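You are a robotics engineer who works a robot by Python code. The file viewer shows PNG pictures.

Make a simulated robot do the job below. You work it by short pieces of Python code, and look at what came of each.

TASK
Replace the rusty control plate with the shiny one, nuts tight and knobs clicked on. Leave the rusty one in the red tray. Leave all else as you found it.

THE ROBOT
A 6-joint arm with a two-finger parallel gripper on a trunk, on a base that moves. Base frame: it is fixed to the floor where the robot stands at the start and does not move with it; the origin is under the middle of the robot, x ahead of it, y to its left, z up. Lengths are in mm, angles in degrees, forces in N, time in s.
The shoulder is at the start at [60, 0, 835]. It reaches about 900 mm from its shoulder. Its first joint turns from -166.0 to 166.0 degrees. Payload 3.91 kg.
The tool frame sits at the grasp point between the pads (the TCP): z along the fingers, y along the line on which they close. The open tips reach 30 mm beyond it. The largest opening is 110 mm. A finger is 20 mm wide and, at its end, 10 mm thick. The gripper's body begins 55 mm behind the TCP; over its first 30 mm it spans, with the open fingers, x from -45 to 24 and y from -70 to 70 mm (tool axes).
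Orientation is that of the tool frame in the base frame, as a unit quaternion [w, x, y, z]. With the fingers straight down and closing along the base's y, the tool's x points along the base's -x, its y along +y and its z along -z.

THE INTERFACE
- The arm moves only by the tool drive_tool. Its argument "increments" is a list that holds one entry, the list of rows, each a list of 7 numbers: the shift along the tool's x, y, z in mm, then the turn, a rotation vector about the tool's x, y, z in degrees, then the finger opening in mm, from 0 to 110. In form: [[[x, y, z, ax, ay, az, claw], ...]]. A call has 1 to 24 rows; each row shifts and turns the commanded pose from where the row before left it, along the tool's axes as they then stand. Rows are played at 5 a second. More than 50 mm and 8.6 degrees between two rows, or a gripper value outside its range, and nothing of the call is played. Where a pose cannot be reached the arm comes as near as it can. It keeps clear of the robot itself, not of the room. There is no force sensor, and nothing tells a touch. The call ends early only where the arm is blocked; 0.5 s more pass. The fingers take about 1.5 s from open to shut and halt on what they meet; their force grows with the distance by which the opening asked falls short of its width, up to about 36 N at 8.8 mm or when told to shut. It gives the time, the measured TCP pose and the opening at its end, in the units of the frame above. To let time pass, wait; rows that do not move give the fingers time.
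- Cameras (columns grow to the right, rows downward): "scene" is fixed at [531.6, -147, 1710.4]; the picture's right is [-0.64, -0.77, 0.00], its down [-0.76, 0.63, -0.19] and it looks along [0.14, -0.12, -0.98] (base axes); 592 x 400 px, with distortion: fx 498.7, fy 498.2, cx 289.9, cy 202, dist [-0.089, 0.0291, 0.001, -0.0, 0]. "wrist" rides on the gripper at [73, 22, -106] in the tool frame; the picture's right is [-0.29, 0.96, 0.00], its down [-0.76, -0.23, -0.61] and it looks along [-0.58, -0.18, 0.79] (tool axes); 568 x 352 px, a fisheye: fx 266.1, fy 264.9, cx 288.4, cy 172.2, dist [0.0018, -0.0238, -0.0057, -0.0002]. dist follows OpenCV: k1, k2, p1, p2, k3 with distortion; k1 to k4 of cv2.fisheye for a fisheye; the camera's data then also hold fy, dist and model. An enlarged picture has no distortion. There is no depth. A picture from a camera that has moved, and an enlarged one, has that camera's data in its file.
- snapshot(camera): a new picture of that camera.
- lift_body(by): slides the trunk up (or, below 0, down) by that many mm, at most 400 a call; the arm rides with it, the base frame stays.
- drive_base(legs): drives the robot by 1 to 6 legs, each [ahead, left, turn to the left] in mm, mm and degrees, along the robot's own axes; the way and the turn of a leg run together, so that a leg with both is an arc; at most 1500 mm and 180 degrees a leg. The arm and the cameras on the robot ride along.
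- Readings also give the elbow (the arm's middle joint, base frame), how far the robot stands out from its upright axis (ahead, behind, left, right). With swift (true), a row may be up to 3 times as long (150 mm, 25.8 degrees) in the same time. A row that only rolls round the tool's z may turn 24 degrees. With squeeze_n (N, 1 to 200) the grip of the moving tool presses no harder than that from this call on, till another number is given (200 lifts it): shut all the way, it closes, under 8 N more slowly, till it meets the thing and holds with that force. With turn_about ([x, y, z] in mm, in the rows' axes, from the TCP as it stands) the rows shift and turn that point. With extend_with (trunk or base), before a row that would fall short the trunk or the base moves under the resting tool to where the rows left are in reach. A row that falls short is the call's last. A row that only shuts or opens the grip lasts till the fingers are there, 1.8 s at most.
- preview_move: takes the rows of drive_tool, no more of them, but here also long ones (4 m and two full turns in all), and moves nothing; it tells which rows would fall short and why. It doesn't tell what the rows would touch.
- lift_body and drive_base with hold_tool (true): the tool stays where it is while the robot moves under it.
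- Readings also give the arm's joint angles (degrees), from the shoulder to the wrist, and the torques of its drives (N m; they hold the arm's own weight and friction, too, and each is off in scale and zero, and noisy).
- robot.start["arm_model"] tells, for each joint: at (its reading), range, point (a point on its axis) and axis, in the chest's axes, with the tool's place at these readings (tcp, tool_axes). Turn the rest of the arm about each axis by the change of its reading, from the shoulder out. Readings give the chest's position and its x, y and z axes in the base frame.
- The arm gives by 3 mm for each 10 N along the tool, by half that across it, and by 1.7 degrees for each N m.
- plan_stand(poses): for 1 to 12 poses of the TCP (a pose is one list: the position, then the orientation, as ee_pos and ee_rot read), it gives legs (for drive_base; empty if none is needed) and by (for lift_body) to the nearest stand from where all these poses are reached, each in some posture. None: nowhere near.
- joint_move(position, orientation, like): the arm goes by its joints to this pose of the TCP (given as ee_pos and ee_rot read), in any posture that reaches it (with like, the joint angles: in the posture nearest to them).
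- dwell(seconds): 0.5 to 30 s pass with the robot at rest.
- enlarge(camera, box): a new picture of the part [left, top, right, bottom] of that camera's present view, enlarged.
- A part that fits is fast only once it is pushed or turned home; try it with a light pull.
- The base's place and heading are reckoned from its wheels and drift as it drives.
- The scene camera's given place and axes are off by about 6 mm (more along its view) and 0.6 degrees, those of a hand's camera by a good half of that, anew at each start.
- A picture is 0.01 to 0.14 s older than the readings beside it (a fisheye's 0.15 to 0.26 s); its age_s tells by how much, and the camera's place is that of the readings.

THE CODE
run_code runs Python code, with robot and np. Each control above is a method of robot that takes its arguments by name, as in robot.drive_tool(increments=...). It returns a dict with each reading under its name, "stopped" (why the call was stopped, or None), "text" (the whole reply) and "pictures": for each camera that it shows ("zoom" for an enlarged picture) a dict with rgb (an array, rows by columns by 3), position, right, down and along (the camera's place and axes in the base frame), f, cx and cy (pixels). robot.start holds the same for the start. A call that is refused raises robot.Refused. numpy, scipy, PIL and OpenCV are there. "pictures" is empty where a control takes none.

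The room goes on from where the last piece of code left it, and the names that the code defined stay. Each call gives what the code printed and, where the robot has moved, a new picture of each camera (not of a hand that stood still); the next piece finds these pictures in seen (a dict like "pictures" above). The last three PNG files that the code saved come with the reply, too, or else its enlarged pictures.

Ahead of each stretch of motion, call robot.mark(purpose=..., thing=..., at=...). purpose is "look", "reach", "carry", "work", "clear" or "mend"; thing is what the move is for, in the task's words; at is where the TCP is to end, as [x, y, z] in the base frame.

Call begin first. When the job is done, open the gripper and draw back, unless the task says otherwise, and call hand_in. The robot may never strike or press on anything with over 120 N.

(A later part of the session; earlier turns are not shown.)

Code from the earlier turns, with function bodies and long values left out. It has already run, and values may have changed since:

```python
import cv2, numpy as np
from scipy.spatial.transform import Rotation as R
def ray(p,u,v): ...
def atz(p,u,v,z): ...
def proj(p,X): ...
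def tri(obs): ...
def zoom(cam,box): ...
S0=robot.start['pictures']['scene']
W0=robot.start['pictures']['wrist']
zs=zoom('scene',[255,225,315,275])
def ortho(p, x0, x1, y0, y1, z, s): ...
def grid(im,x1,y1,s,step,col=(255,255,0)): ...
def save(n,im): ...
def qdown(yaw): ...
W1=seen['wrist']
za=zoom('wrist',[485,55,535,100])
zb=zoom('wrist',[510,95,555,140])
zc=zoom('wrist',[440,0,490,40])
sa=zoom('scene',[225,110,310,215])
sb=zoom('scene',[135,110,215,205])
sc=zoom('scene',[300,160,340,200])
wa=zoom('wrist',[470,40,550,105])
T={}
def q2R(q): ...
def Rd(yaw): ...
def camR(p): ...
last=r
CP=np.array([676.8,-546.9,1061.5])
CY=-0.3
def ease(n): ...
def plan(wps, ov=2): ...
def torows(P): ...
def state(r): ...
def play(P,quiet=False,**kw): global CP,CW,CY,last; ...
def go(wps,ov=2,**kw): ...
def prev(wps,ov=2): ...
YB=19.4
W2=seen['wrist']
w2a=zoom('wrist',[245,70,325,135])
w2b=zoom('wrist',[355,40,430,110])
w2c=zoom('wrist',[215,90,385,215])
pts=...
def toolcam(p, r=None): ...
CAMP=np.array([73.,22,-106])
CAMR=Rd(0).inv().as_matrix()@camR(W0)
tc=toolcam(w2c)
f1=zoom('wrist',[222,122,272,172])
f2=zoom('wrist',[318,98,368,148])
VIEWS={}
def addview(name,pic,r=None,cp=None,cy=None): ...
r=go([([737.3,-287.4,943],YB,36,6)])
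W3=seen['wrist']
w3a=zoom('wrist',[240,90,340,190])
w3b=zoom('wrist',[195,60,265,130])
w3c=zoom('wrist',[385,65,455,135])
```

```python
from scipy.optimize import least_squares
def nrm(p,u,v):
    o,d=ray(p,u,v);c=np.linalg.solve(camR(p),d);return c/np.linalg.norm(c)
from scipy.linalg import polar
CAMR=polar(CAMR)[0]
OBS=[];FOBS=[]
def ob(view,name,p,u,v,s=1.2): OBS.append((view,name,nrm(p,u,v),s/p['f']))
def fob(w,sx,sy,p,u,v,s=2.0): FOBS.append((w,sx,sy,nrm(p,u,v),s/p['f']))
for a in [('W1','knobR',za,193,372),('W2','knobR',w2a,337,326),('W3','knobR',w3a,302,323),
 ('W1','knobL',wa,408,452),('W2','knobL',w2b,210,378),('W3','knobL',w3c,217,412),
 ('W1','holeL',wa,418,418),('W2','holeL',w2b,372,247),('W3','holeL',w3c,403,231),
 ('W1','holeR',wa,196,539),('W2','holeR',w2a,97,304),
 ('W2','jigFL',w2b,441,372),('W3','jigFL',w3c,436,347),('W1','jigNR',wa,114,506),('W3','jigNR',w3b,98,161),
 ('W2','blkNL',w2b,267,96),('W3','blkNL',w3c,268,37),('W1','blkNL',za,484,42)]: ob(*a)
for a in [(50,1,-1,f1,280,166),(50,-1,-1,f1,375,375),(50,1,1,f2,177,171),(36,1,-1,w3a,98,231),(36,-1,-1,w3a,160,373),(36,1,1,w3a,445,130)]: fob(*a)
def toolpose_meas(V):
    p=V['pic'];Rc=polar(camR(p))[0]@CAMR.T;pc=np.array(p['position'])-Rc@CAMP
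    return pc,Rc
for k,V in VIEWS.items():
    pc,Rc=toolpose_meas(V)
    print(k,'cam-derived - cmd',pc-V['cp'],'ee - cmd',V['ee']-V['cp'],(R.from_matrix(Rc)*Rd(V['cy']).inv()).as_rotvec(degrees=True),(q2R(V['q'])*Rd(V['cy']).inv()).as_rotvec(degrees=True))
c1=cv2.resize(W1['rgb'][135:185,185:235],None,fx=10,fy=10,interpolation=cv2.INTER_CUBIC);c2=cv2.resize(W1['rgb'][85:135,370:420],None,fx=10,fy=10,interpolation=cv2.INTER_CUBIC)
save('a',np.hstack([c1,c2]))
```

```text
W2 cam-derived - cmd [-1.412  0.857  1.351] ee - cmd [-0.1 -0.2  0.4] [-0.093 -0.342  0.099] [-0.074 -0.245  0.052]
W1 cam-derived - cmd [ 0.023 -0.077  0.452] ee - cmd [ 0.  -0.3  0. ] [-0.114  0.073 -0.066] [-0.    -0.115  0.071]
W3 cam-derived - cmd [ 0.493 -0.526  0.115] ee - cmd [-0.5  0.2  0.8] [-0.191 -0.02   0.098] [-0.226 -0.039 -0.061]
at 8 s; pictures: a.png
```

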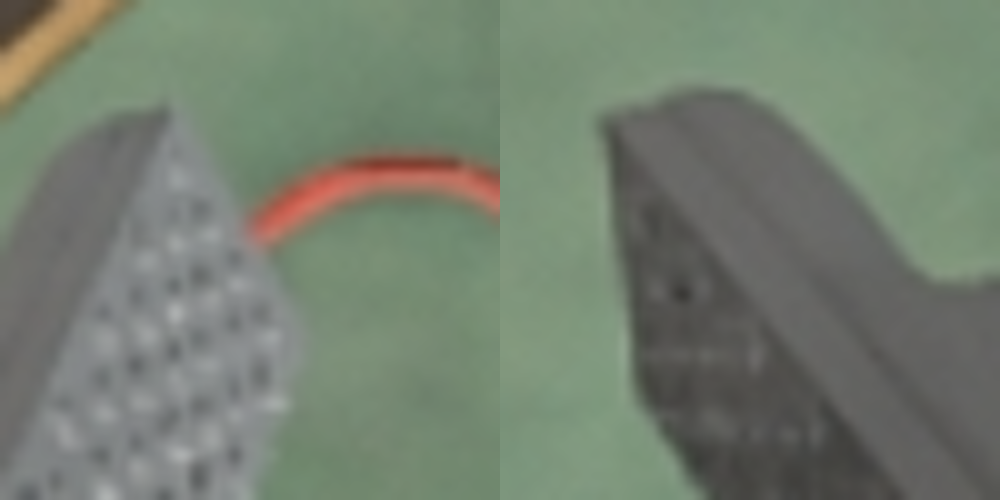

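```python
for a in [(110,1,-1,W1,202,144),(110,-1,-1,W1,215.2,167.5),(110,1,1,W1,379.2,96),(110,-1,1,W1,382.8,123.5)]: fob(*a,s=0.6)
LEVEL=[('knobR','knobL'),('holeR','holeL'),('jigFL','jigNR')]
EXTRA=[]
def prior_pose(V):
    pc,Rc=toolpose_meas(V)
    if V.get('loaded'): p0=0.75*V['ee']+0.25*pc; wts=(0,0.5,0.5)
    else: p0=0.45*V['ee']+0.4*V['cp']+0.15*pc; wts=(0.2,0.4,0.4)
    Rn=Rd(V['cy'])
    e=wts[1]*(R.from_matrix(Rc)*Rn.inv()).as_rotvec()+wts[2]*(q2R(V['q'])*Rn.inv()).as_rotvec()
    return p0,R.from_rotvec(e)*Rn
def BA(verbose=True):
    global MP,MR,PT,POSE,FING
    vs=sorted({o[0] for o in OBS});ns=sorted({o[1] for o in OBS})
    pri={v:prior_pose(VIEWS[v]) for v in vs}
    X0=[]
    for n in ns:
        if n in PT: X0.append(PT[n]);continue
        A=np.zeros((3,3));b=np.zeros(3)
        for v,m,d,s in OBS:
            if m==n:
                p0,R0=pri[v];o=p0+R0.apply(CAMP);dd=R0.apply(CAMR@d);M=np.eye(3)-np.outer(dd,dd);A+=M;b+=M@o
        A[2,2]+=1e-5;b[2]+=1e-5*890
        X0.append(np.linalg.solve(A,b))
    x0=np.r_[np.zeros(9),np.zeros(6*len(vs)),np.ravel(X0)]
    def unpack(x):
        mp=CAMP+x[:3];mr=R.from_rotvec(np.radians(x[3:6])).as_matrix()@CAMR
        po={v:(pri[v][0]+x[9+6*i:12+6*i],(R.from_rotvec(np.radians(x[12+6*i:15+6*i]))*pri[v][1]).as_matrix()) for i,v in enumerate(vs)}
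        pt=dict(zip(ns,x[9+6*len(vs):].reshape(-1,3)))
        return mp,mr,po,pt
    def res(x):
        mp,mr,po,pt=unpack(x);out=[]
        for v,n,d,s in OBS:
            p,Rm=po[v];c=mr.T@(Rm.T@(pt[n]-p)-mp);out.append((c[:2]/c[2]-d[:2]/d[2])/s)
        for w,sx,sy,d,s in FOBS:
            c=mr.T@(np.array([sx*(10+x[6]),sy*(w/2+x[7]),30+x[8]])-mp);out.append((c[:2]/c[2]-d[:2]/d[2])/s)
        out+= [x[:3]/2.5,x[3:6]/0.3,x[6:9]/np.array([.5,1.,.3])]
        out.append((x[9:9+6*len(vs)].reshape(-1,6)/np.array([.4,.4,.4,.08,.08,.08])).ravel())
        out.append(np.array([(pt[a][2]-pt[b][2])/0.1 for a,b in LEVEL if a in pt and b in pt]))
        for f in EXTRA: out.append(np.atleast_1d(f(pt)))
        return np.concatenate(out)
    s=least_squares(res,x0,loss='soft_l1',f_scale=2)
    MP,MR,POSE,PT=unpack(s.x);FING=s.x[6:9]
    sd=np.sqrt(np.diag(np.linalg.pinv(s.jac.T@s.jac)))
    if verbose:
        print('mount',MP,sd[:3],'rot',s.x[3:6],sd[3:6],'fing',FING,'cost',round(s.cost,1),len(s.fun)-len(s.x))
        for i,n in enumerate(ns): print(' ',n,PT[n].round(2),sd[9+6*len(vs)+3*i:][:3].round(2))
        f=s.fun
        print(' big:',[(OBS[i][:2],f[2*i:2*i+2].round(1)) for i in range(len(OBS)) if np.abs(f[2*i:2*i+2]).max()>2.5],[(FOBS[i][:3],f[2*(len(OBS)+i):][:2].round(1)) for i in range(len(FOBS)) if np.abs(f[2*(len(OBS)+i):][:2]).max()>2.5])
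    return s
PT={}
s=BA()
print(np.linalg.norm(PT['knobR']-PT['knobL']),np.linalg.norm(PT['holeR']-PT['holeL']))
def cam(p,view):
    # corrected camera dict (base frame)
    q=dict(p);pp,Rm=POSE[view] if view in POSE else (lambda a:(a[0],a[1].as_matrix()))(prior_pose(VIEWS[view]))
    q['position']=pp+Rm@MP;q['right'],q['down'],q['along']=(Rm@MR).T;return q
def toolcam(p):
    q=dict(p);q['position']=MP.copy();q['right'],q['down'],q['along']=MR.T;return q
pp,Rm=POSE['W3'];print('knob top in tool',Rm.T@(PT['knobR']-pp),pp)
```

```text
mount [  75.301   20.734 -109.76 ] [0.832 0.491 1.179] rot [-0.189 -0.119  0.505] [0.154 0.239 0.126] fing [-0.295  1.106  0.044] cost 43.3 38
  blkNL [ 687.74 -205.19  888.57] [0.81 0.85 2.07]
  holeL [ 702.95 -191.68  903.55] [0.84 0.89 1.91]
  holeR [ 745.84 -315.62  903.55] [0.97 0.43 1.91]
  jigFL [ 732.38 -149.23  857.66] [1.06 1.31 2.24]
  jigNR [ 719.49 -356.28  857.65] [0.97 0.69 2.24]
  knobL [ 712.42 -219.69  930.39] [0.82 0.63 1.68]
  knobR [ 735.75 -287.29  930.4 ] [0.86 0.38 1.68]
 big: [(('W1', 'jigNR'), array([1.5, 3.2]))] [((110, 1, -1), array([2.1, 2.6]))]
71.50976370485729 131.1486432145508
knob top in tool [ 1.085  0.841 14.413] [ 737.065 -287.672  944.814]
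at 8 s; pictures: none, as the robot has not moved
```

```python
def snap(name):
    p=robot.snapshot(camera='wrist')['pictures']['wrist'];addview(name,p);return p
def grip(w,**kw): return play([np.r_[CP,CY,w]],**kw)
tgt=CP+Rd(CY).apply([1.1,0.8,1.0])
robot.mark(purpose='reach',thing='right knob',at=tgt.tolist())
go([(tgt,None,24,2)],quiet=True)
grip(0)
KR_GRIP=CP.copy()
robot.mark(purpose='work',thing='pull the right knob off',at=(CP+[0,0,32]).tolist())
go([(CP+[0,0,32],None,None,8)])
W4=snap('W4')
w4a=zoom('wrist',[240,70,350,190]);w4b=zoom('wrist',[265,85,320,140]);w4c=zoom('wrist',[365,45,435,115])
```

```text
t 9.7 cmd [ 736.   -287.01  942.  ] 19.4 | err [ 0.8 -0.4 -0.4] [-0.09 -0.13 -0.06] w 17.8 stop None
   q [-19.6, 14.7, 0.0, 78.2, -0.1, 87.0, -0.2] tau [0.22, -11.6, 0.32, -8.18, 0.08, 0.24, 0.0]
t 11.6 cmd [ 736.   -287.01  974.  ] 19.4 | err [ 0.2 -0.7  0.7] [-0.09 -0.13 -0.06] w 17.8 stop None
   q [-19.5, 14.2, 0.0, 73.3, -0.1, 92.4, -0.3] tau [0.39, -10.17, 0.48, -8.41, -0.14, 0.17, 0.03]
at 12 s; pictures: scene, wrist, 044_zoom.png, 045_zoom.png, 046_zoom.png
```

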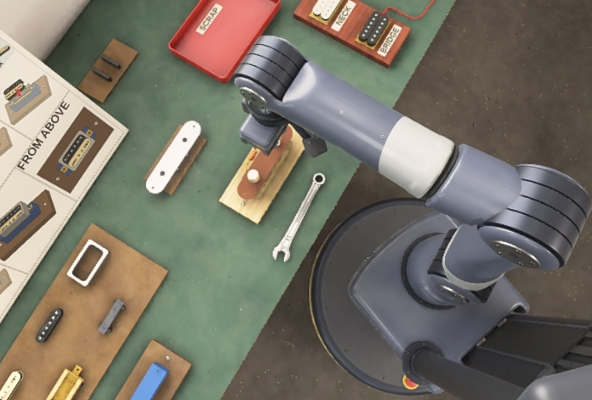

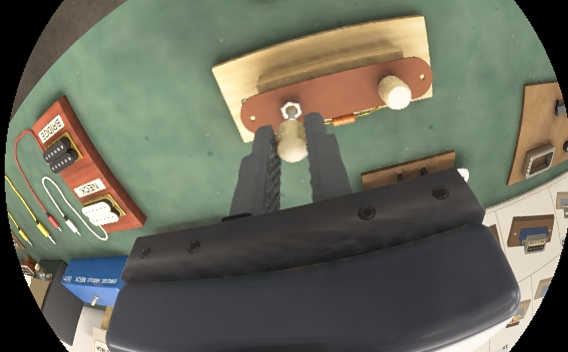

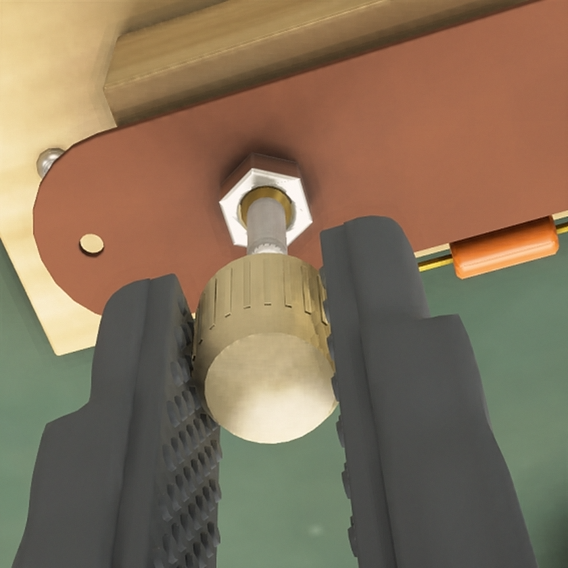

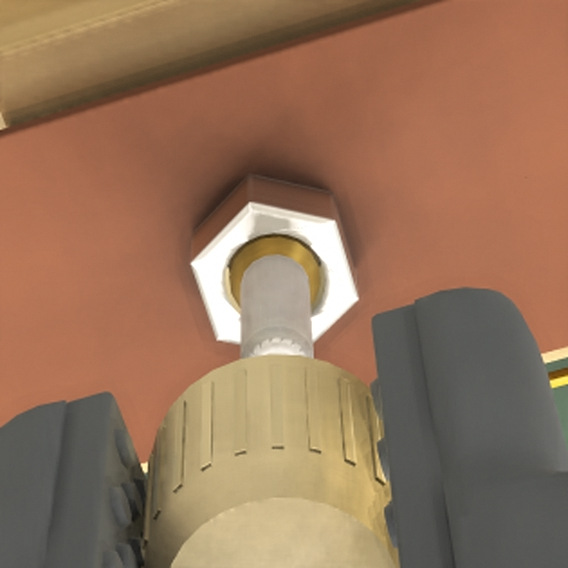

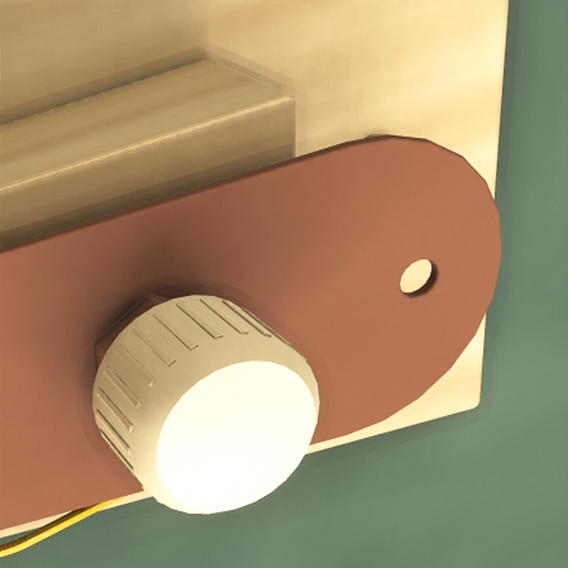

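```python
w4d=zoom('wrist',[200,45,250,95]);w4e=zoom('wrist',[385,0,440,50]);w4f=zoom('wrist',[215,85,275,150])
```

```text
at 12 s; pictures: 048_zoom.png, 049_zoom.png, 050_zoom.png
```

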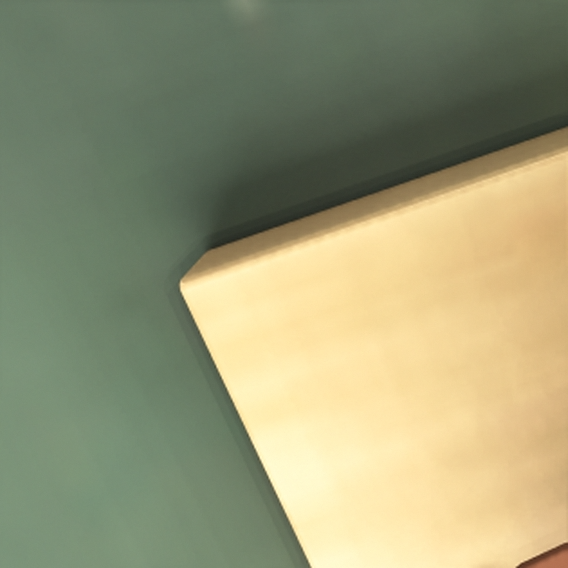

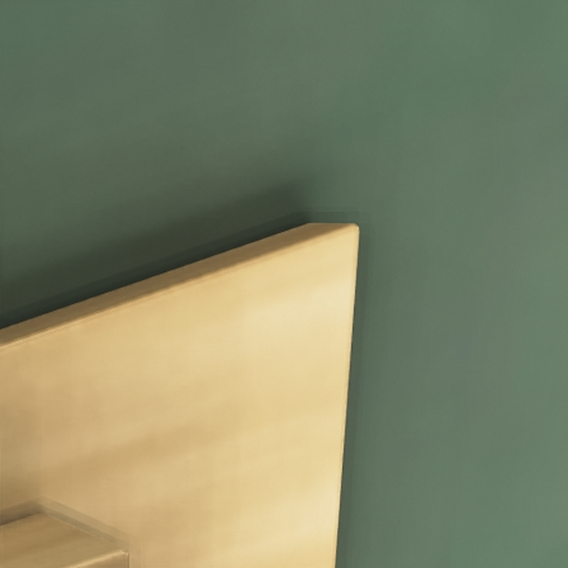

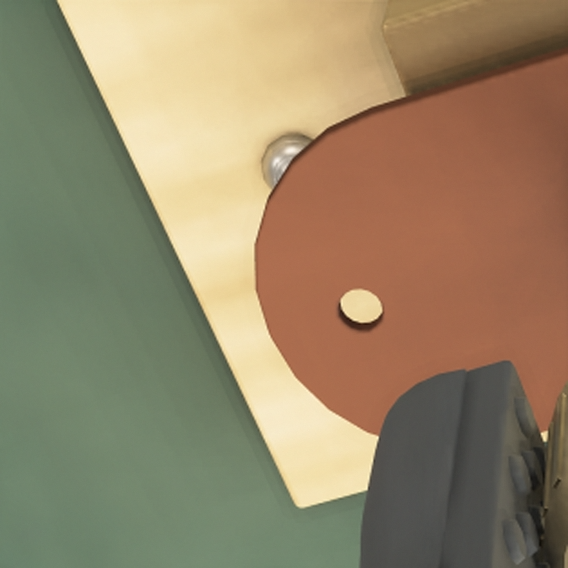

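```python
for a in [('W4','holeR',w4f,361,310),('W4','holeL',w4c,419,278),('W4','jigNR',w4d,179,285,2),('W4','jigNL',w4e,360,225,2),('W1','jigNL',wa,407,330),('W2','jigFR',w2a,43,479,2),('W4','jigFR',w4f,299,509,2),('W4','jigFL',w4c,479,406,2),('W4','blkNL',w4c,294,99),('W4','knobL',w4c,237,437)]: ob(*a)
LEVEL+=[('jigNL','jigNR'),('jigFR','jigNR')]
fob(17.8,1,-1,w4b,112,391);fob(17.8,1,1,w4b,372,317)
s=BA()
def zfoot(c,top,u,v):
    o,d=ray(c,u,v);A=np.c_[d,-np.array([0,0,1.])];t=np.linalg.lstsq(A,top-o,rcond=None)[0];return t[1],np.linalg.norm(A@t-(top-o))
print('board',zfoot(cam(w4d,'W4'),PT['jigNR'],207,250),zfoot(cam(w4e,'W4'),PT['jigNL'],309,223),zfoot(cam(w3b,'W3'),PT['jigNR'],127,124))
c=cam(w4b,'W4');zp=PT['holeR'][2]
b=atz(c,250,174,zp);print('nut h',zfoot(c,b,249,201)); b=atz(c,333,193,zp);print(zfoot(c,b,336,221))
vs=np.array([atz(c,*p,zp+5) for p in [(249,201),(336,221),(359,298),(218,340),(190,263)]]);print(vs,np.linalg.norm(vs[0]-vs[1]),np.linalg.norm(vs[1]-vs[3]),np.linalg.norm(vs[2]-vs[4]),(vs[1]+vs[3])/2,(vs[2]+vs[4])/2)
tc=toolcam(w4a)
for z in (14,15,16): print(z,atz(tc,271,388,z))
for z in (30,32,34,36): print(z,atz(toolcam(w4b),270,355,z))
```

```text
mount [  75.326   20.082 -108.98 ] [0.759 0.45  0.897] rot [-0.36  -0.257  0.414] [0.149 0.25  0.122] fing [-0.348  0.935  0.037] cost 54.3 58
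  blkNL [ 687.84 -204.97  889.37] [0.66 0.7  1.81]
  holeL [ 703.09 -191.39  904.4 ] [0.69 0.74 1.65]
  holeR [ 746.04 -315.3   904.4 ] [0.83 0.35 1.65]
  jigFL [ 732.01 -149.77  860.26] [0.98 1.21 2.15]
  jigFR [ 794.33 -329.41  860.26] [1.38 0.59 2.15]
  jigNL [ 656.77 -175.83  860.26] [0.7  1.06 2.15]
  jigNR [ 719.12 -355.49  860.26] [0.86 0.7  2.15]
  knobL [ 712.57 -219.55  931.24] [0.67 0.53 1.41]
  knobR [ 735.9  -287.24  931.25] [0.71 0.3  1.4 ]
 big: [(('W1', 'knobR'), array([-0.2,  2.5])), (('W1', 'jigNR'), array([3. , 2.8]))] [((110, 1, -1), array([1.7, 2.8])), ((110, -1, 1), array([2.6, 2. ]))]
board (np.float64(-12.669854876037768), np.float64(0.3016381882989048)) (np.float64(-12.369466629938184), np.float64(0.10192013095498273)) (np.float64(-12.699822550607273), np.float64(0.19272069183833007))
nut h (np.float64(5.901639026656375), np.float64(0.12495476961419458))
(np.float64(6.0556692143170245), np.float64(0.02555700027566393))
[[ 729.748 -289.683  909.395]
 [ 731.28  -282.189  909.395]
 [ 738.279 -279.741  909.395]
 [ 742.694 -291.959  909.395]
 [ 735.518 -294.579  909.395]] 7.649104032803868 15.024290125483374 15.09260465225002 [ 736.987 -287.074  909.395] [ 736.898 -287.16   909.395]
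14 [-1.187 -0.286 14.   ]
15 [-1.809 -0.451 15.   ]
16 [-2.432 -0.617 16.   ]
30 [ 8.942  2.051 30.   ]
32 [ 7.986  1.792 32.   ]
34 [ 7.031  1.532 34.   ]
36 [ 6.076  1.273 36.   ]
at 12 s; pictures: none, as the robot has not moved
```

```python
YB=19.13
U=np.array([np.sin(np.radians(YB)),-np.cos(np.radians(YB)),0]);N=np.array([np.cos(np.radians(YB)),np.sin(np.radians(YB)),0]);Z=np.array([0,0,1.])
def B(u,n,z): return u*U+n*N+z*Z
def un(p): p=np.asarray(p);return np.array([p@U,p@N,p[2]])
print(un(CP),un(PT['knobL']))
KR_SPOT=B(620,655,878.5)
robot.mark(purpose='carry',thing='right knob',at=KR_SPOT.tolist())
go([(B(620,655,965),None,None,7),(KR_SPOT+[0,0,6],None,None,7,3),(KR_SPOT,None,None,3,1)])
W5=snap('W5');VIEWS['W5']['loaded']=True
w5a=zoom('wrist',[245,90,345,190])
```

```text
[512.357 601.296 974.   ] [440.945 601.269 931.243]
t 14.4 cmd [ 822.01 -371.11  878.5 ] 19.4 | err [ 1.4 -0.8  2. ] [-0.09 -0.13 -0.06] w 17.8 stop None
   q [-6.0, 27.0, 0.0, 73.0, -0.1, 80.0, -13.7] tau [0.86, -12.94, 0.4, -6.71, -0.18, 0.09, 0.0]
at 14 s; pictures: scene, wrist, 053_zoom.png
```

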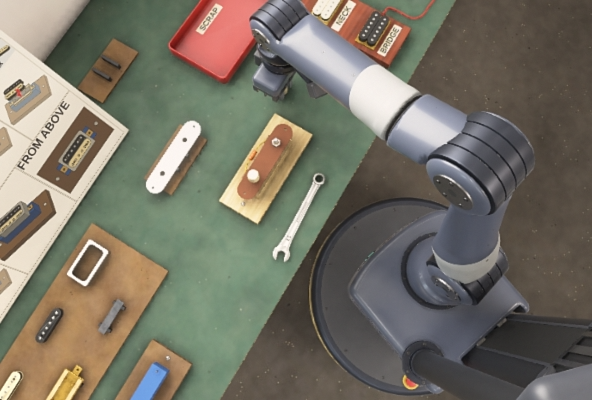

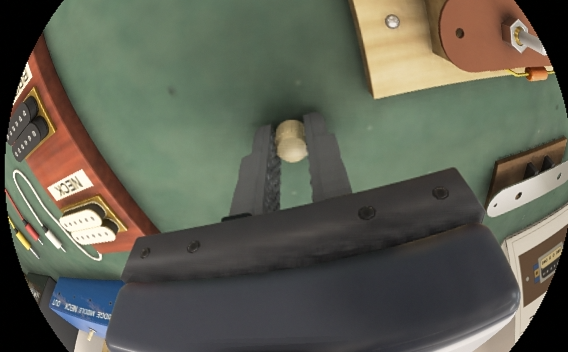

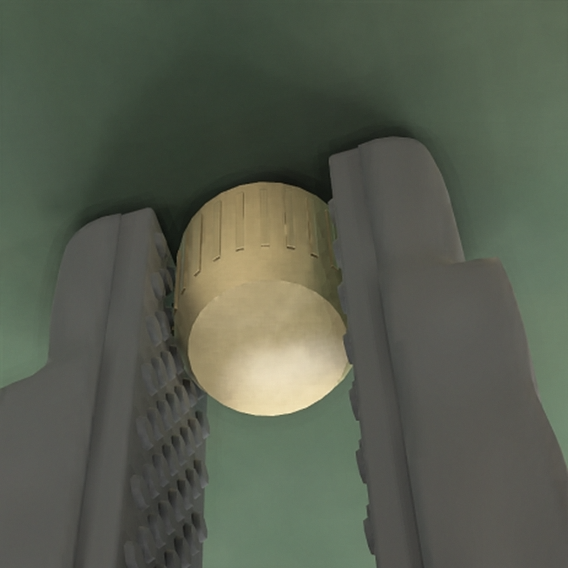

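```python
w5b=zoom('wrist',[350,70,400,120]);w5c=zoom('wrist',[440,15,480,55]);w5d=zoom('wrist',[505,20,545,60]);w5e=zoom('wrist',[490,165,565,215])
save('a',np.vstack([np.hstack([w5b['rgb'],w5c['rgb']]),np.hstack([w5d['rgb'],w5e['rgb']])]))
```

```text
at 14 s; pictures: a.png
```

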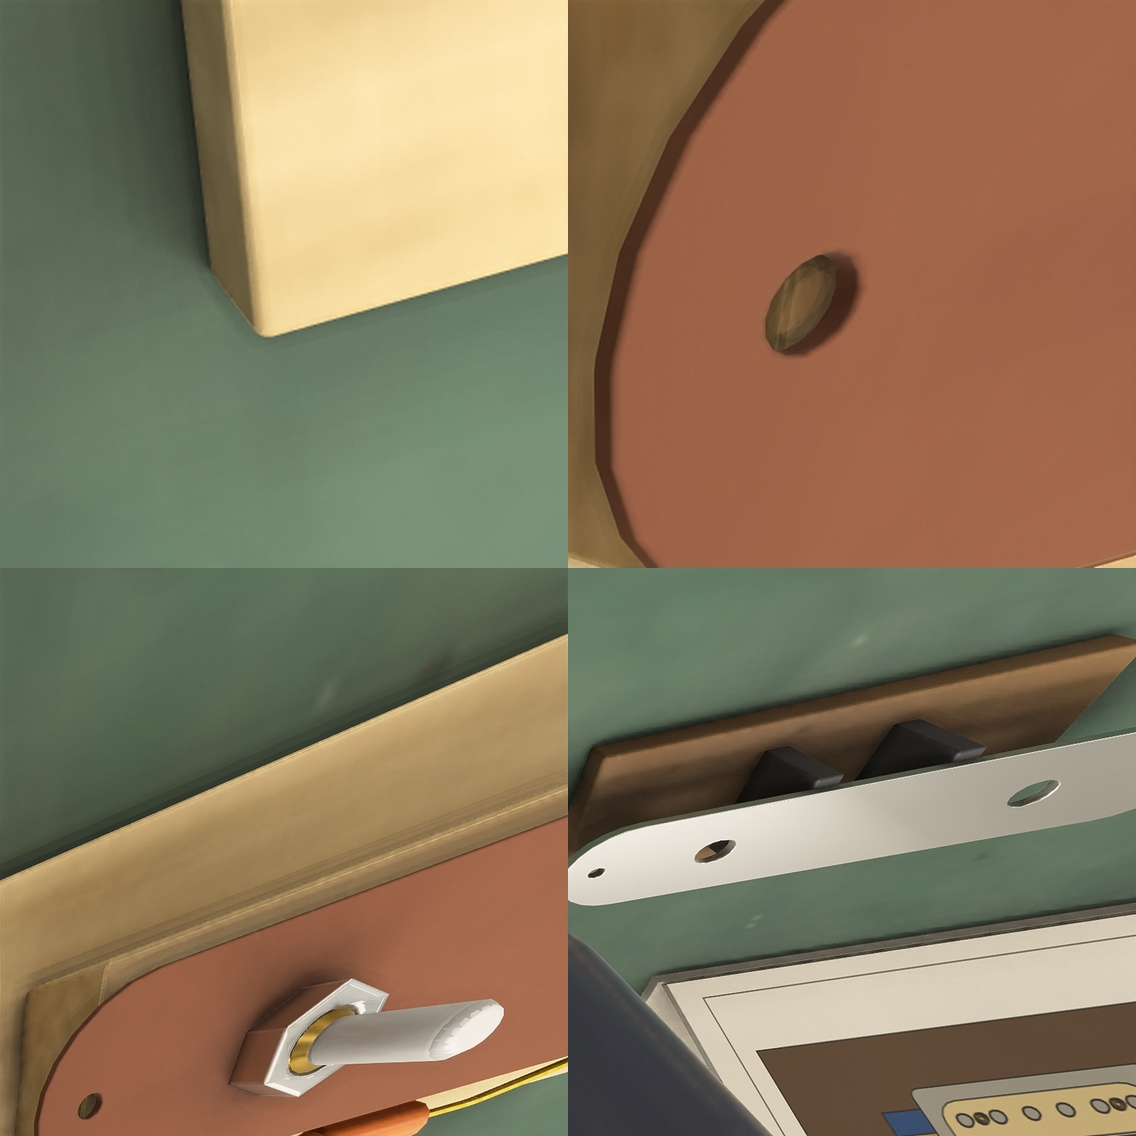

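```python
for a in [('W5','jigFR',w5b,264,339,4),('W5','holeR',w5c,812-568,303,2),('W5','shR',w5e,715-568,851-568),('W5','shL',w5e,1034-568,793-568),('W5','shr',w5e,597-568,873-568),
 ('W1','shR',zb,127,374),('W1','shL',zb,378,260),('W1','shr',zb,34,415),('W1','shl',zb,496,208)]: ob(*a)
LEVEL+=[('shR','shL'),('shr','shR'),('shl','shL')]
s=BA()
print(np.linalg.norm(PT['shR']-PT['shL']),np.linalg.norm(PT['knobR']-PT['knobL']),np.linalg.norm(PT['shr']-PT['shl']),np.linalg.norm(PT['holeR']-PT['holeL']))
print('shaft top',zfoot(cam(w5d,'W5'),PT['knobR']*[1,1,0],471,1028-568))
print(POSE['W5'][0])
```

```text
mount [  74.986   20.241 -109.022] [0.576 0.356 0.861] rot [-0.302 -0.14   0.437] [0.116 0.163 0.103] fing [-0.362  0.927  0.038] cost 57.2 67
  blkNL [ 687.97 -204.6   888.25] [0.57 0.59 1.26]
  holeL [ 703.48 -190.55  902.64] [0.57 0.52 1.02]
  holeR [ 746.77 -315.45  902.63] [0.53 0.27 1.02]
  jigFL [ 731.77 -150.26  860.42] [0.69 0.84 1.27]
  jigFR [ 793.96 -329.31  860.44] [0.7  0.34 1.27]
  jigNL [ 656.77 -176.19  860.42] [0.63 0.8  1.27]
  jigNR [ 718.94 -355.4   860.42] [0.57 0.38 1.27]
  knobL [ 712.84 -219.21  930.33] [0.58 0.46 1.08]
  knobR [ 736.27 -287.14  930.35] [0.59 0.29 1.08]
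  shL [ 832.31 -102.58  870.46] [1.18 2.12 1.68]
  shR [ 856.47 -170.56  870.45] [1.35 1.79 1.69]
  shl [822.52 -74.34 870.46] [1.32 2.24 1.69]
  shr [ 866.38 -198.83  870.45] [1.43 1.63 1.69]
 big: [(('W1', 'knobR'), array([-0.3,  3.1])), (('W1', 'jigNR'), array([3.7, 2.9]))] [((110, 1, -1), array([1.7, 2.8])), ((110, -1, 1), array([2.7, 2. ]))]
72.1460461484124 71.8572366168966 131.98700504885713 132.18716429119783
shaft top (np.float64(924.8673614091954), np.float64(0.434942428971423))
[ 823.214 -371.878  880.388]
at 14 s; pictures: none, as the robot has not moved
```

```python
KR_PLACED=POSE['W5'][0].copy();KR_YAW=CY
robot.mark(purpose='clear',thing='right knob',at=(CP+[0,0,40]).tolist())
grip(34,quiet=True)
KL=np.r_[PT['knobL'][:2],942.]
robot.mark(purpose='reach',thing='left knob',at=KL.tolist())
go([(np.r_[CP[:2],975],None,None,6),(KL+[0,0,33],None,None,9,3),(KL,None,30,5,1)])
W6=snap('W6')
w6a=zoom('wrist',[240,90,340,190]);w6b=zoom('wrist',[160,130,230,200]);w6c=zoom('wrist',[330,20,400,130])
```

```text
t 18.9 cmd [ 712.84 -219.21  942.  ] 19.4 | err [ 1.3 -0.2  0.8] [-0.38  0.17  0.05] w 30.5 stop None
   q [-29.7, 15.9, 0.0, 76.7, -0.1, 87.7, 10.0] tau [0.41, -11.19, 0.42, -8.26, -0.13, 0.17, 0.04]
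at 19 s; pictures: scene, wrist, 062_zoom.png, 063_zoom.png, 064_zoom.png
```

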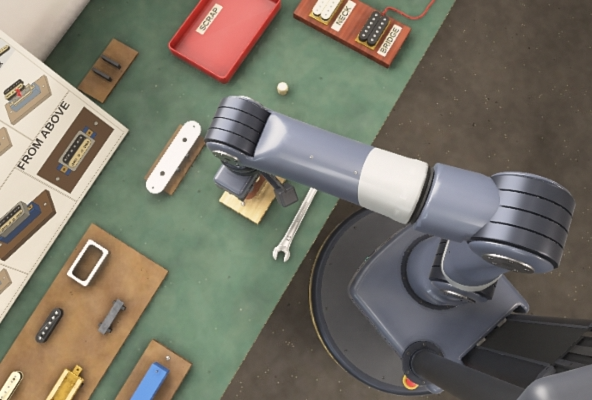

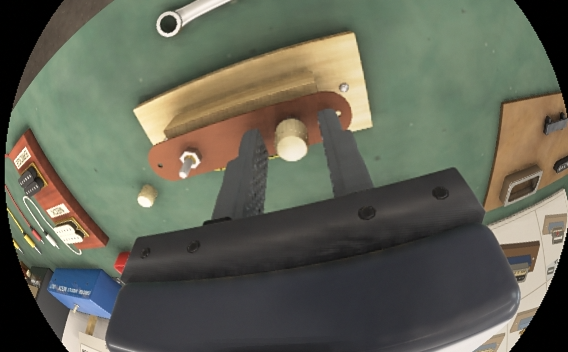

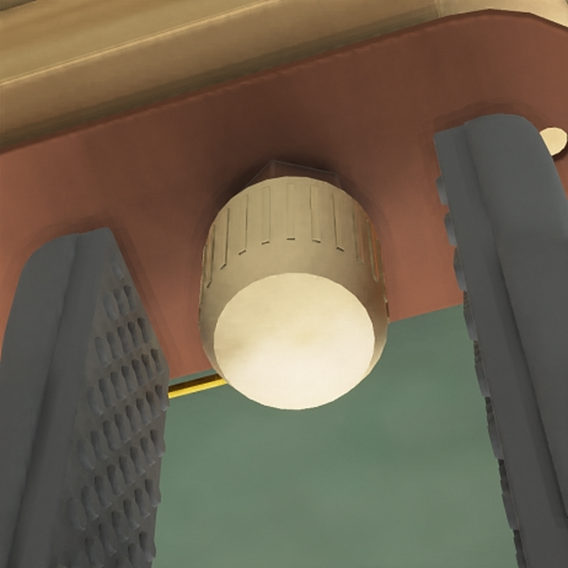

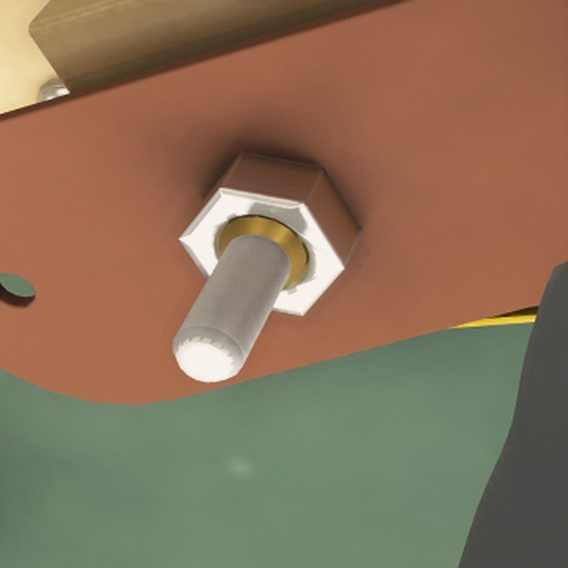

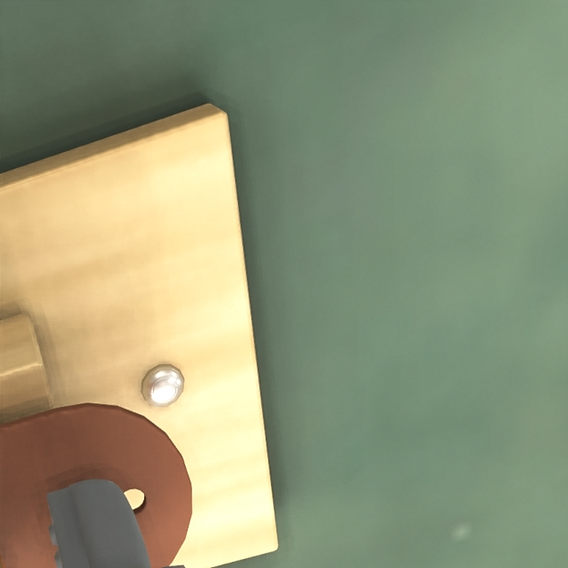

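```python
print(atz(toolcam(w6a),294,341,12))
w6d=zoom('wrist',[150,3,190,43]);w6e=zoom('wrist',[125,90,175,180]);w6f=zoom('wrist',[128,178,164,214]);w6g=zoom('wrist',[170,0,300,25])
save('a',np.vstack([np.hstack([w6d['rgb'],w6e['rgb']]),np.hstack([w6f['rgb'],w6g['rgb']])]))
```

```text
[ 0.876 -0.079 12.   ]
at 19 s; pictures: a.png
```

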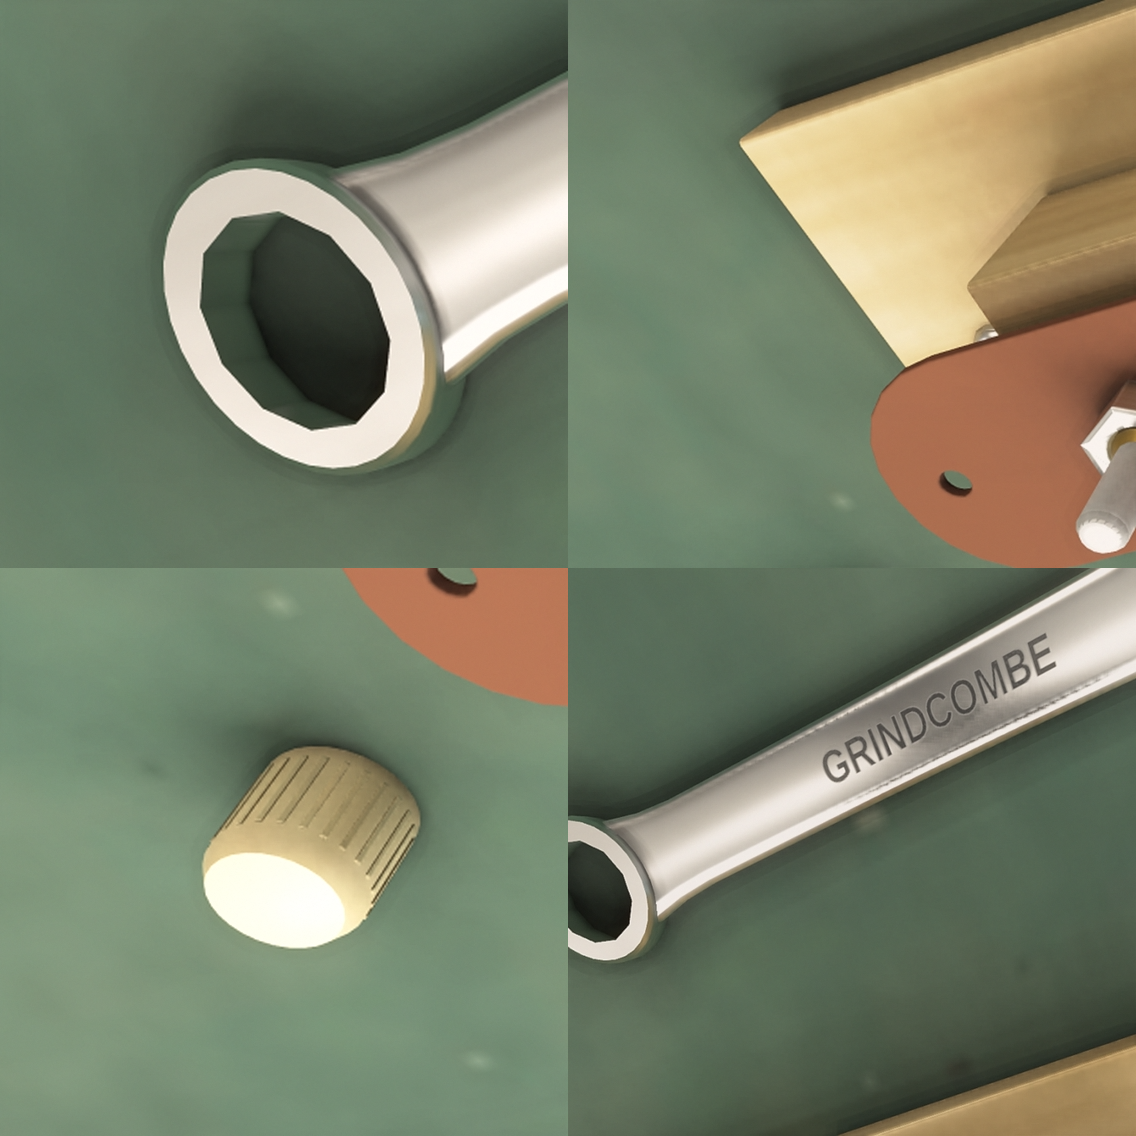

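```python
for a in [('W6','knobL',w6a,294,341),('W6','jigNL',w6c,228,113,2),('W6','jigFL',w6c,278,548,2),('W6','jigNR',w6e,739-568,143,2),('W6','holeR',w6e,956-568,484),
 ('W6','ring',w6d,295,320),('W1','ring',zc,208,268),('W6','shaftR',w6b,206,361,2),('W5','shaftR',w5d,473,1028-568,2),('W6','kRplaced',w6f,274,900-568),('W5','kRplaced',w5a,268,348)]: ob(*a)
robot.mark(purpose='work',thing='pull the left knob off',at=(CP+[0,0,32]).tolist())
grip(0)
KL_GRIP=CP.copy()
go([(CP+[0,0,32],None,None,8)])
W7=snap('W7')
w7a=zoom('wrist',[240,70,350,190]);w7b=zoom('wrist',[265,85,320,140]);w7c=zoom('wrist',[175,115,235,175])
```

```text
t 19.5 cmd [ 712.84 -219.21  942.  ] 19.4 | err [ 2.  -0.7  0.3] [-0.11 -0.02 -0.06] w 18.0 stop None
   q [-29.8, 15.8, 0.0, 76.8, -0.1, 87.3, 10.0] tau [0.45, -12.13, 0.46, -8.07, -0.15, 0.21, 0.04]
t 21.4 cmd [ 712.84 -219.21  974.  ] 19.4 | err [ 0.7 -0.4  1. ] [-0.11 -0.02 -0.06] w 18.0 stop None
   q [-29.8, 15.3, 0.0, 72.0, -0.1, 92.7, 10.0] tau [-0.23, -11.23, 0.4, -8.55, -0.12, 0.22, 0.1]
at 21 s; pictures: scene, wrist, 073_zoom.png, 074_zoom.png, 075_zoom.png
```

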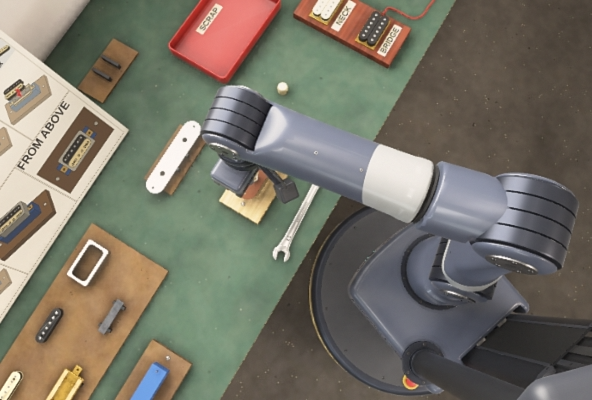

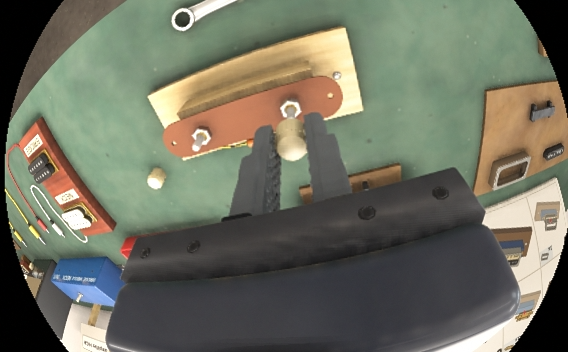

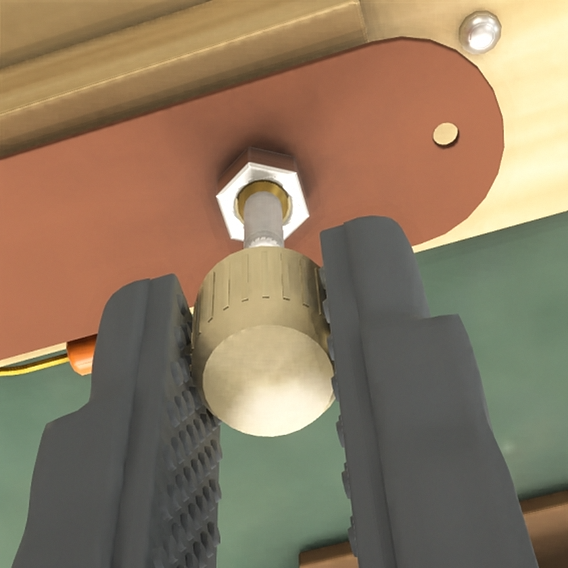

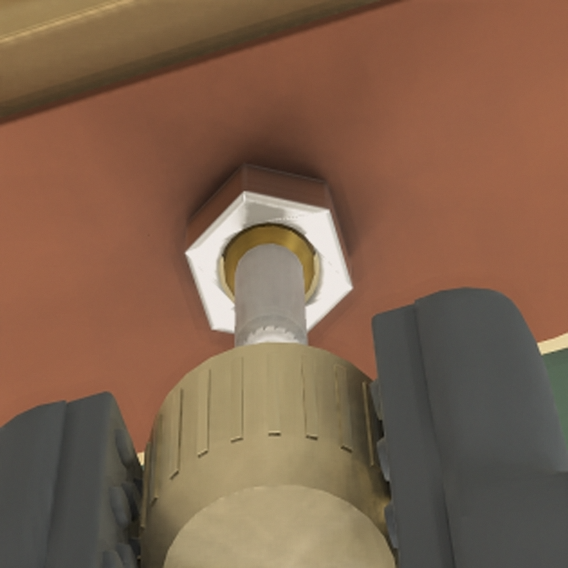

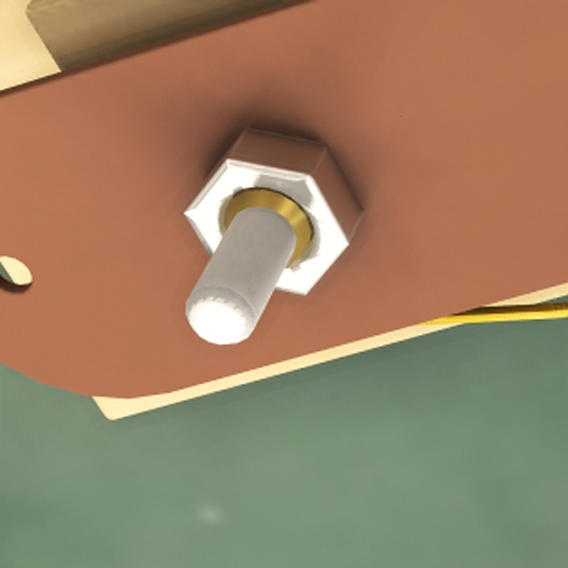

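```python
w7d=zoom('wrist',[162,0,202,40]);w7e=zoom('wrist',[310,15,375,120])
for v,p,pre,L in [('W4',w4b,'nR',dict(A=(249,201),B=(336,221),C=(359,298),E=(218,340),F=(190,263))),('W6',w6b,'nR',dict(A=(220,187),B=(303,203),C=(343,267),D=(304,315),F=(179,238))),
  ('W7',w7c,'nR',dict(A=(227,159),B=(311,175),C=(349,243),D=(306,294),F=(184,213)))]:
    for k,uv in L.items():
        if k in 'ACF': ob(v,pre+k,p,*uv,s=2)
ob('W7','shaftR',w7c,218,322,2);ob('W7','holeL',w7a,446,135);ob('W7','jigFR',w7c,109,420,2)
LEVEL+=[('nRA','nRC'),('nRA','nRF')]
KL_SPOT=B(620,605,879.5)
robot.mark(purpose='carry',thing='left knob',at=KL_SPOT.tolist())
go([(B(620,605,968),None,None,9),(KL_SPOT+[0,0,6],None,None,7,2),(KL_SPOT,None,None,3,1)])
W8=snap('W8');VIEWS['W8']['loaded']=True
w8a=zoom('wrist',[245,90,345,190])
save('a',np.hstack([w7d['rgb'],w7e['rgb']]));save('b',w8a['rgb'])
```

```text
t 24.9 cmd [ 774.77 -387.5   879.5 ] 19.4 | err [0.7 0.3 0.8] [-0.11 -0.02 -0.06] w 18.0 stop None
   q [-4.6, 19.5, 0.0, 83.1, -0.1, 77.3, -15.2] tau [0.49, -10.94, 0.37, -7.85, 0.05, 0.07, 0.0]
at 25 s; pictures: scene, wrist, a.png, b.png
```

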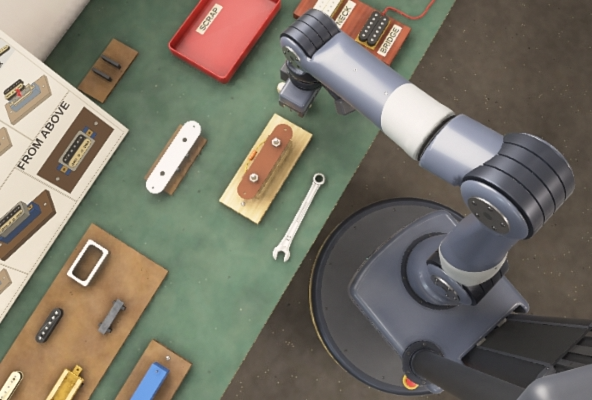

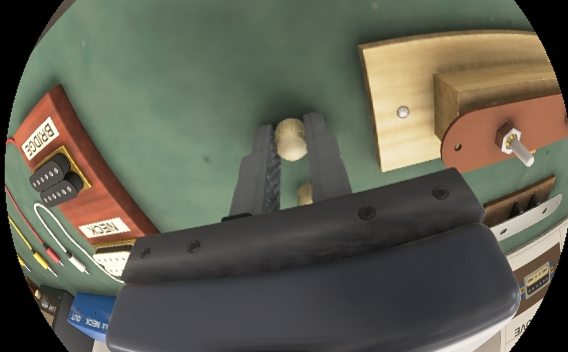

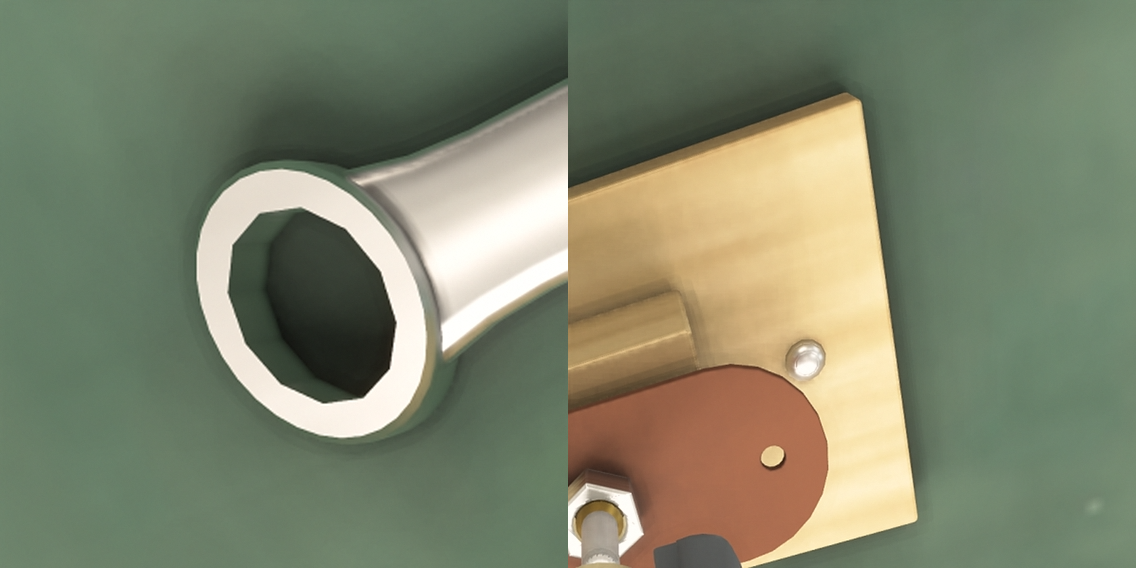

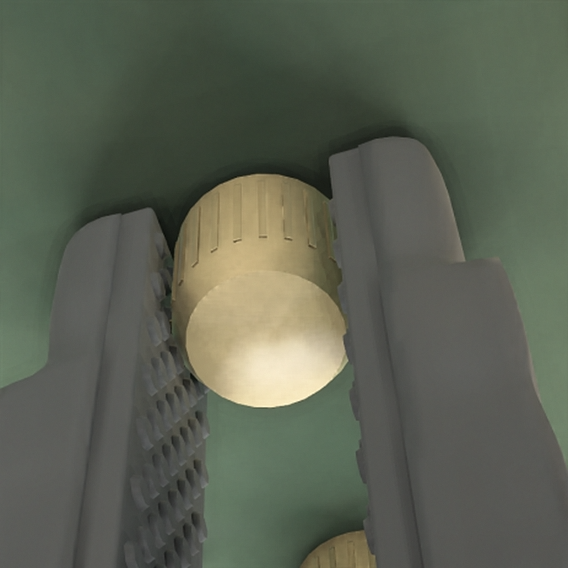

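```python
w8b=zoom('wrist',[490,120,540,172]);w8c=zoom('wrist',[345,30,425,180]);w8d=zoom('wrist',[440,130,476,166])
save('a',np.hstack([w8b['rgb'],w8c['rgb'],w8d['rgb']]))
```

```text
at 25 s; pictures: a.png
```

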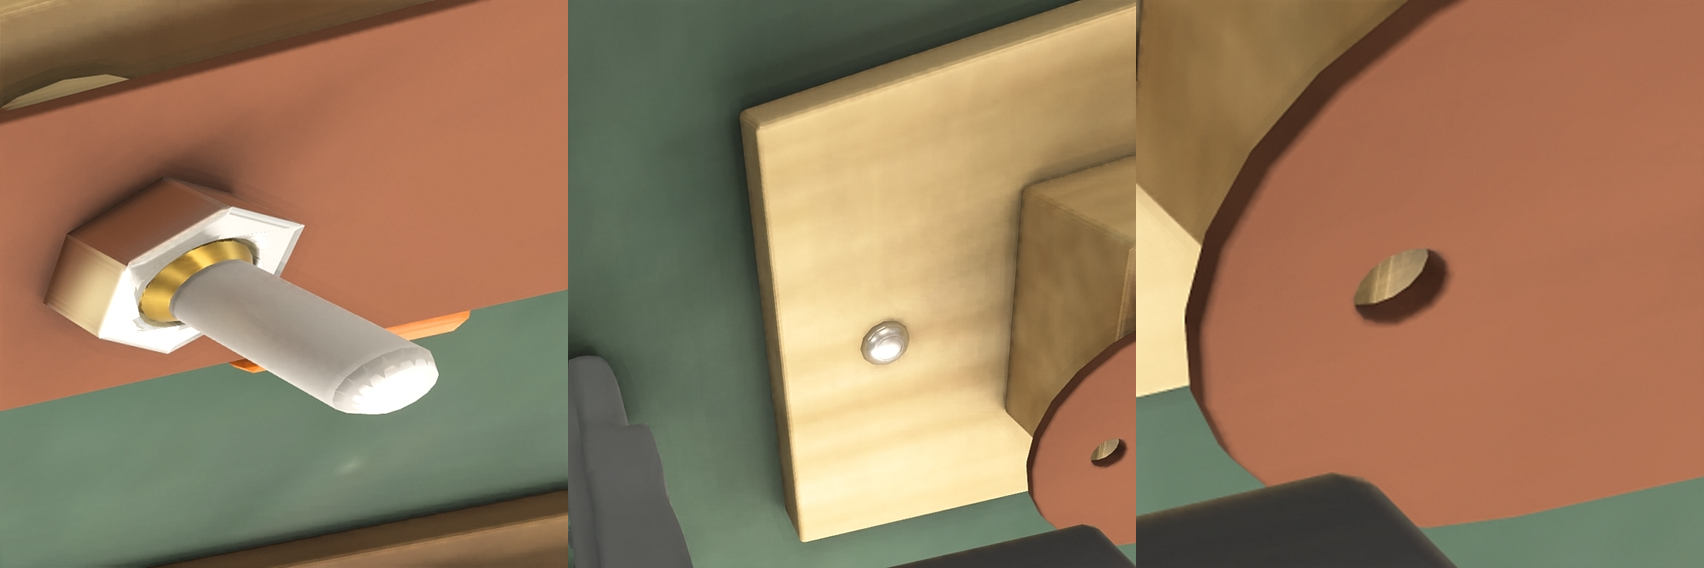

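```python
for a in [('W8','nRA',w8b,231,207,2),('W8','nRF',w8b,130,264,2),('W8','shaftR',w8b,398,388,3),('W8','jigNR',w8c,757-568,124,2),('W8','jigFR',w8c,802-568,543,2),('W8','holeR',w8d,1402-1136,286,2),
 ('W7','ring',w7d,312,305),('W7','jigNL',w7e,862-568,100,2),('W7','jigFL',w7e,918-568,520,2)]: ob(*a)
s=BA()
SOBS=[('knobR',sa,326,110),('knobL',sa,240,245),('holeR',sa,363,74),('holeL',sa,210,317),('shR',sb,338,127),('shL',sb,245,267),('shr',sb,376,70),('shl',sb,205,326),('ring',sc,286,186),('jigNR',sa,466,95),('jigFR',sa,323,13),('jigFL',sa,112,345)]
def fitscene():
    global SP,SR
    R0=polar(camR(S0))[0];p0=np.array(S0['position'])
    def res(x):
        Rm=R.from_rotvec(np.radians(x[3:])).as_matrix()@R0;o=[]
        for n,p,u,v in SOBS:
            d=nrm(p,u,v);c=Rm.T@(PT[n]-p0-x[:3]);o.append((c[:2]/c[2]-d[:2]/d[2])*820/(0.8 if n[:2]=='sh' else 0.35))
        return np.r_[np.concatenate(o),x[:3]/10,x[3:]/0.6]
    s=least_squares(res,np.zeros(6));SP=p0+s.x[:3];SR=R.from_rotvec(np.radians(s.x[3:])).as_matrix()@R0
    print(s.x,s.fun[:-6].reshape(-1,2).round(1).tolist())
fitscene()
def scam(p):
    q=dict(p);q['position']=SP.copy();q['right'],q['down'],q['along']=SR.T;return q
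sw=zoom('scene',[255,165,345,270])
c=scam(zs)
J=np.array([atz(c,u,v,854) for u,v in [(289,289),(224,274),(300,223),(238,211),(270,203)]]);print(np.array([un(j) for j in J]),un(PT['ring']))
def ortho_un(p,u0,u1,n0,n1,z,s):
    us=np.arange(u0,u1,1/s);ns=np.arange(n1,n0,-1/s)
    Nn,Uu=np.meshgrid(ns,us,indexing='ij')
    P=Uu.ravel()[:,None]*U+Nn.ravel()[:,None]*N+z*Z
    uv=proj(p,P).reshape(Uu.shape+(2,)).astype(np.float32)
    return cv2.remap(np.ascontiguousarray(p['rgb']),uv[...,0],uv[...,1],cv2.INTER_CUBIC)
def gridun(im,u0,n1,s,step,col=(255,255,0)):
    im=im.copy();h,w=im.shape[:2]
    for n in np.arange(np.floor(n1/step)*step,n1-h/s,-step):
        r=int(round((n1-n)*s));cv2.putText(im,'%g'%n,(2,r+4),0,0.35,col,1)
        for u in np.arange(np.ceil(u0/step)*step,u0+w/s,step): cv2.circle(im,(int(round((u-u0)*s)),r),1,col,-1)
    for u in np.arange(np.ceil(u0/step)*step,u0+w/s,step): cv2.putText(im,'%g'%u,(int(round((u-u0)*s))-10,10),0,0.35,col,1)
    return im
save('a',gridun(ortho_un(scam(sw),335,535,475,540,853,6),335,540,6,10,(255,0,0)))
```

```text
mount [  75.191   20.048 -108.842] [0.527 0.284 0.843] rot [-0.334 -0.227  0.356] [0.086 0.138 0.086] fing [-0.348  0.909  0.036] cost 73.7 115
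  blkNL [ 687.95 -204.95  888.67] [0.52 0.44 1.12]
  holeL [ 703.35 -191.    903.25] [0.52 0.32 0.9 ]
  holeR [ 746.85 -315.57  903.24] [0.49 0.21 0.9 ]
  jigFL [ 731.52 -150.76  861.29] [0.6  0.49 0.99]
  jigFR [ 793.79 -329.29  861.32] [0.6  0.27 0.98]
  jigNL [ 656.73 -176.78  861.28] [0.54 0.43 0.98]
  jigNR [ 719.07 -355.37  861.29] [0.52 0.28 0.98]
  kRplaced [ 822.81 -371.74  868.55] [0.72 0.3  1.08]
  knobL [ 712.81 -219.42  930.54] [0.52 0.27 0.93]
  knobR [ 736.36 -287.31  930.56] [0.53 0.22 0.93]
  nRA [ 730.05 -289.88  909.51] [0.49 0.22 0.9 ]
  nRC [ 738.39 -280.02  909.53] [0.51 0.23 0.9 ]
  nRF [ 735.6  -294.7   909.56] [0.5  0.22 0.9 ]
  ring [ 649.17 -311.94  858.54] [0.5  0.27 1.03]
  shL [ 832.77 -101.6   870.25] [1.12 2.03 1.55]
  shR [ 856.92 -169.82  870.25] [1.29 1.71 1.55]
  shaftR [ 737.11 -287.39  925.66] [0.5  0.23 0.89]
  shl [822.85 -73.4  870.25] [1.23 2.14 1.55]
  shr [ 866.82 -198.18  870.24] [1.36 1.56 1.55]
 big: [(('W1', 'knobR'), array([-0.7,  3.6])), (('W1', 'jigNR'), array([4.2, 3. ]))] [((110, 1, -1), array([1.6, 2.7])), ((110, -1, 1), array([2.7, 2.2]))]
[-14.67   -0.327  13.165   0.422  -0.455   0.108] [[1.2, -0.1], [0.4, 1.4], [-0.5, -0.5], [-1.1, -0.7], [-1.4, 0.8], [-1.3, 0.8], [-1.4, 0.8], [-0.8, 0.7], [-0.5, 0.6], [-0.6, -0.8], [1.7, 0.8], [1.5, -2.0]]
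[[350.375 488.145 854.   ]
 [345.804 501.996 854.   ]
 [363.909 493.571 854.   ]
 [359.116 506.563 854.   ]
 [364.243 501.475 854.   ]] [507.457 511.089 858.536]
at 25 s; pictures: a.png
```

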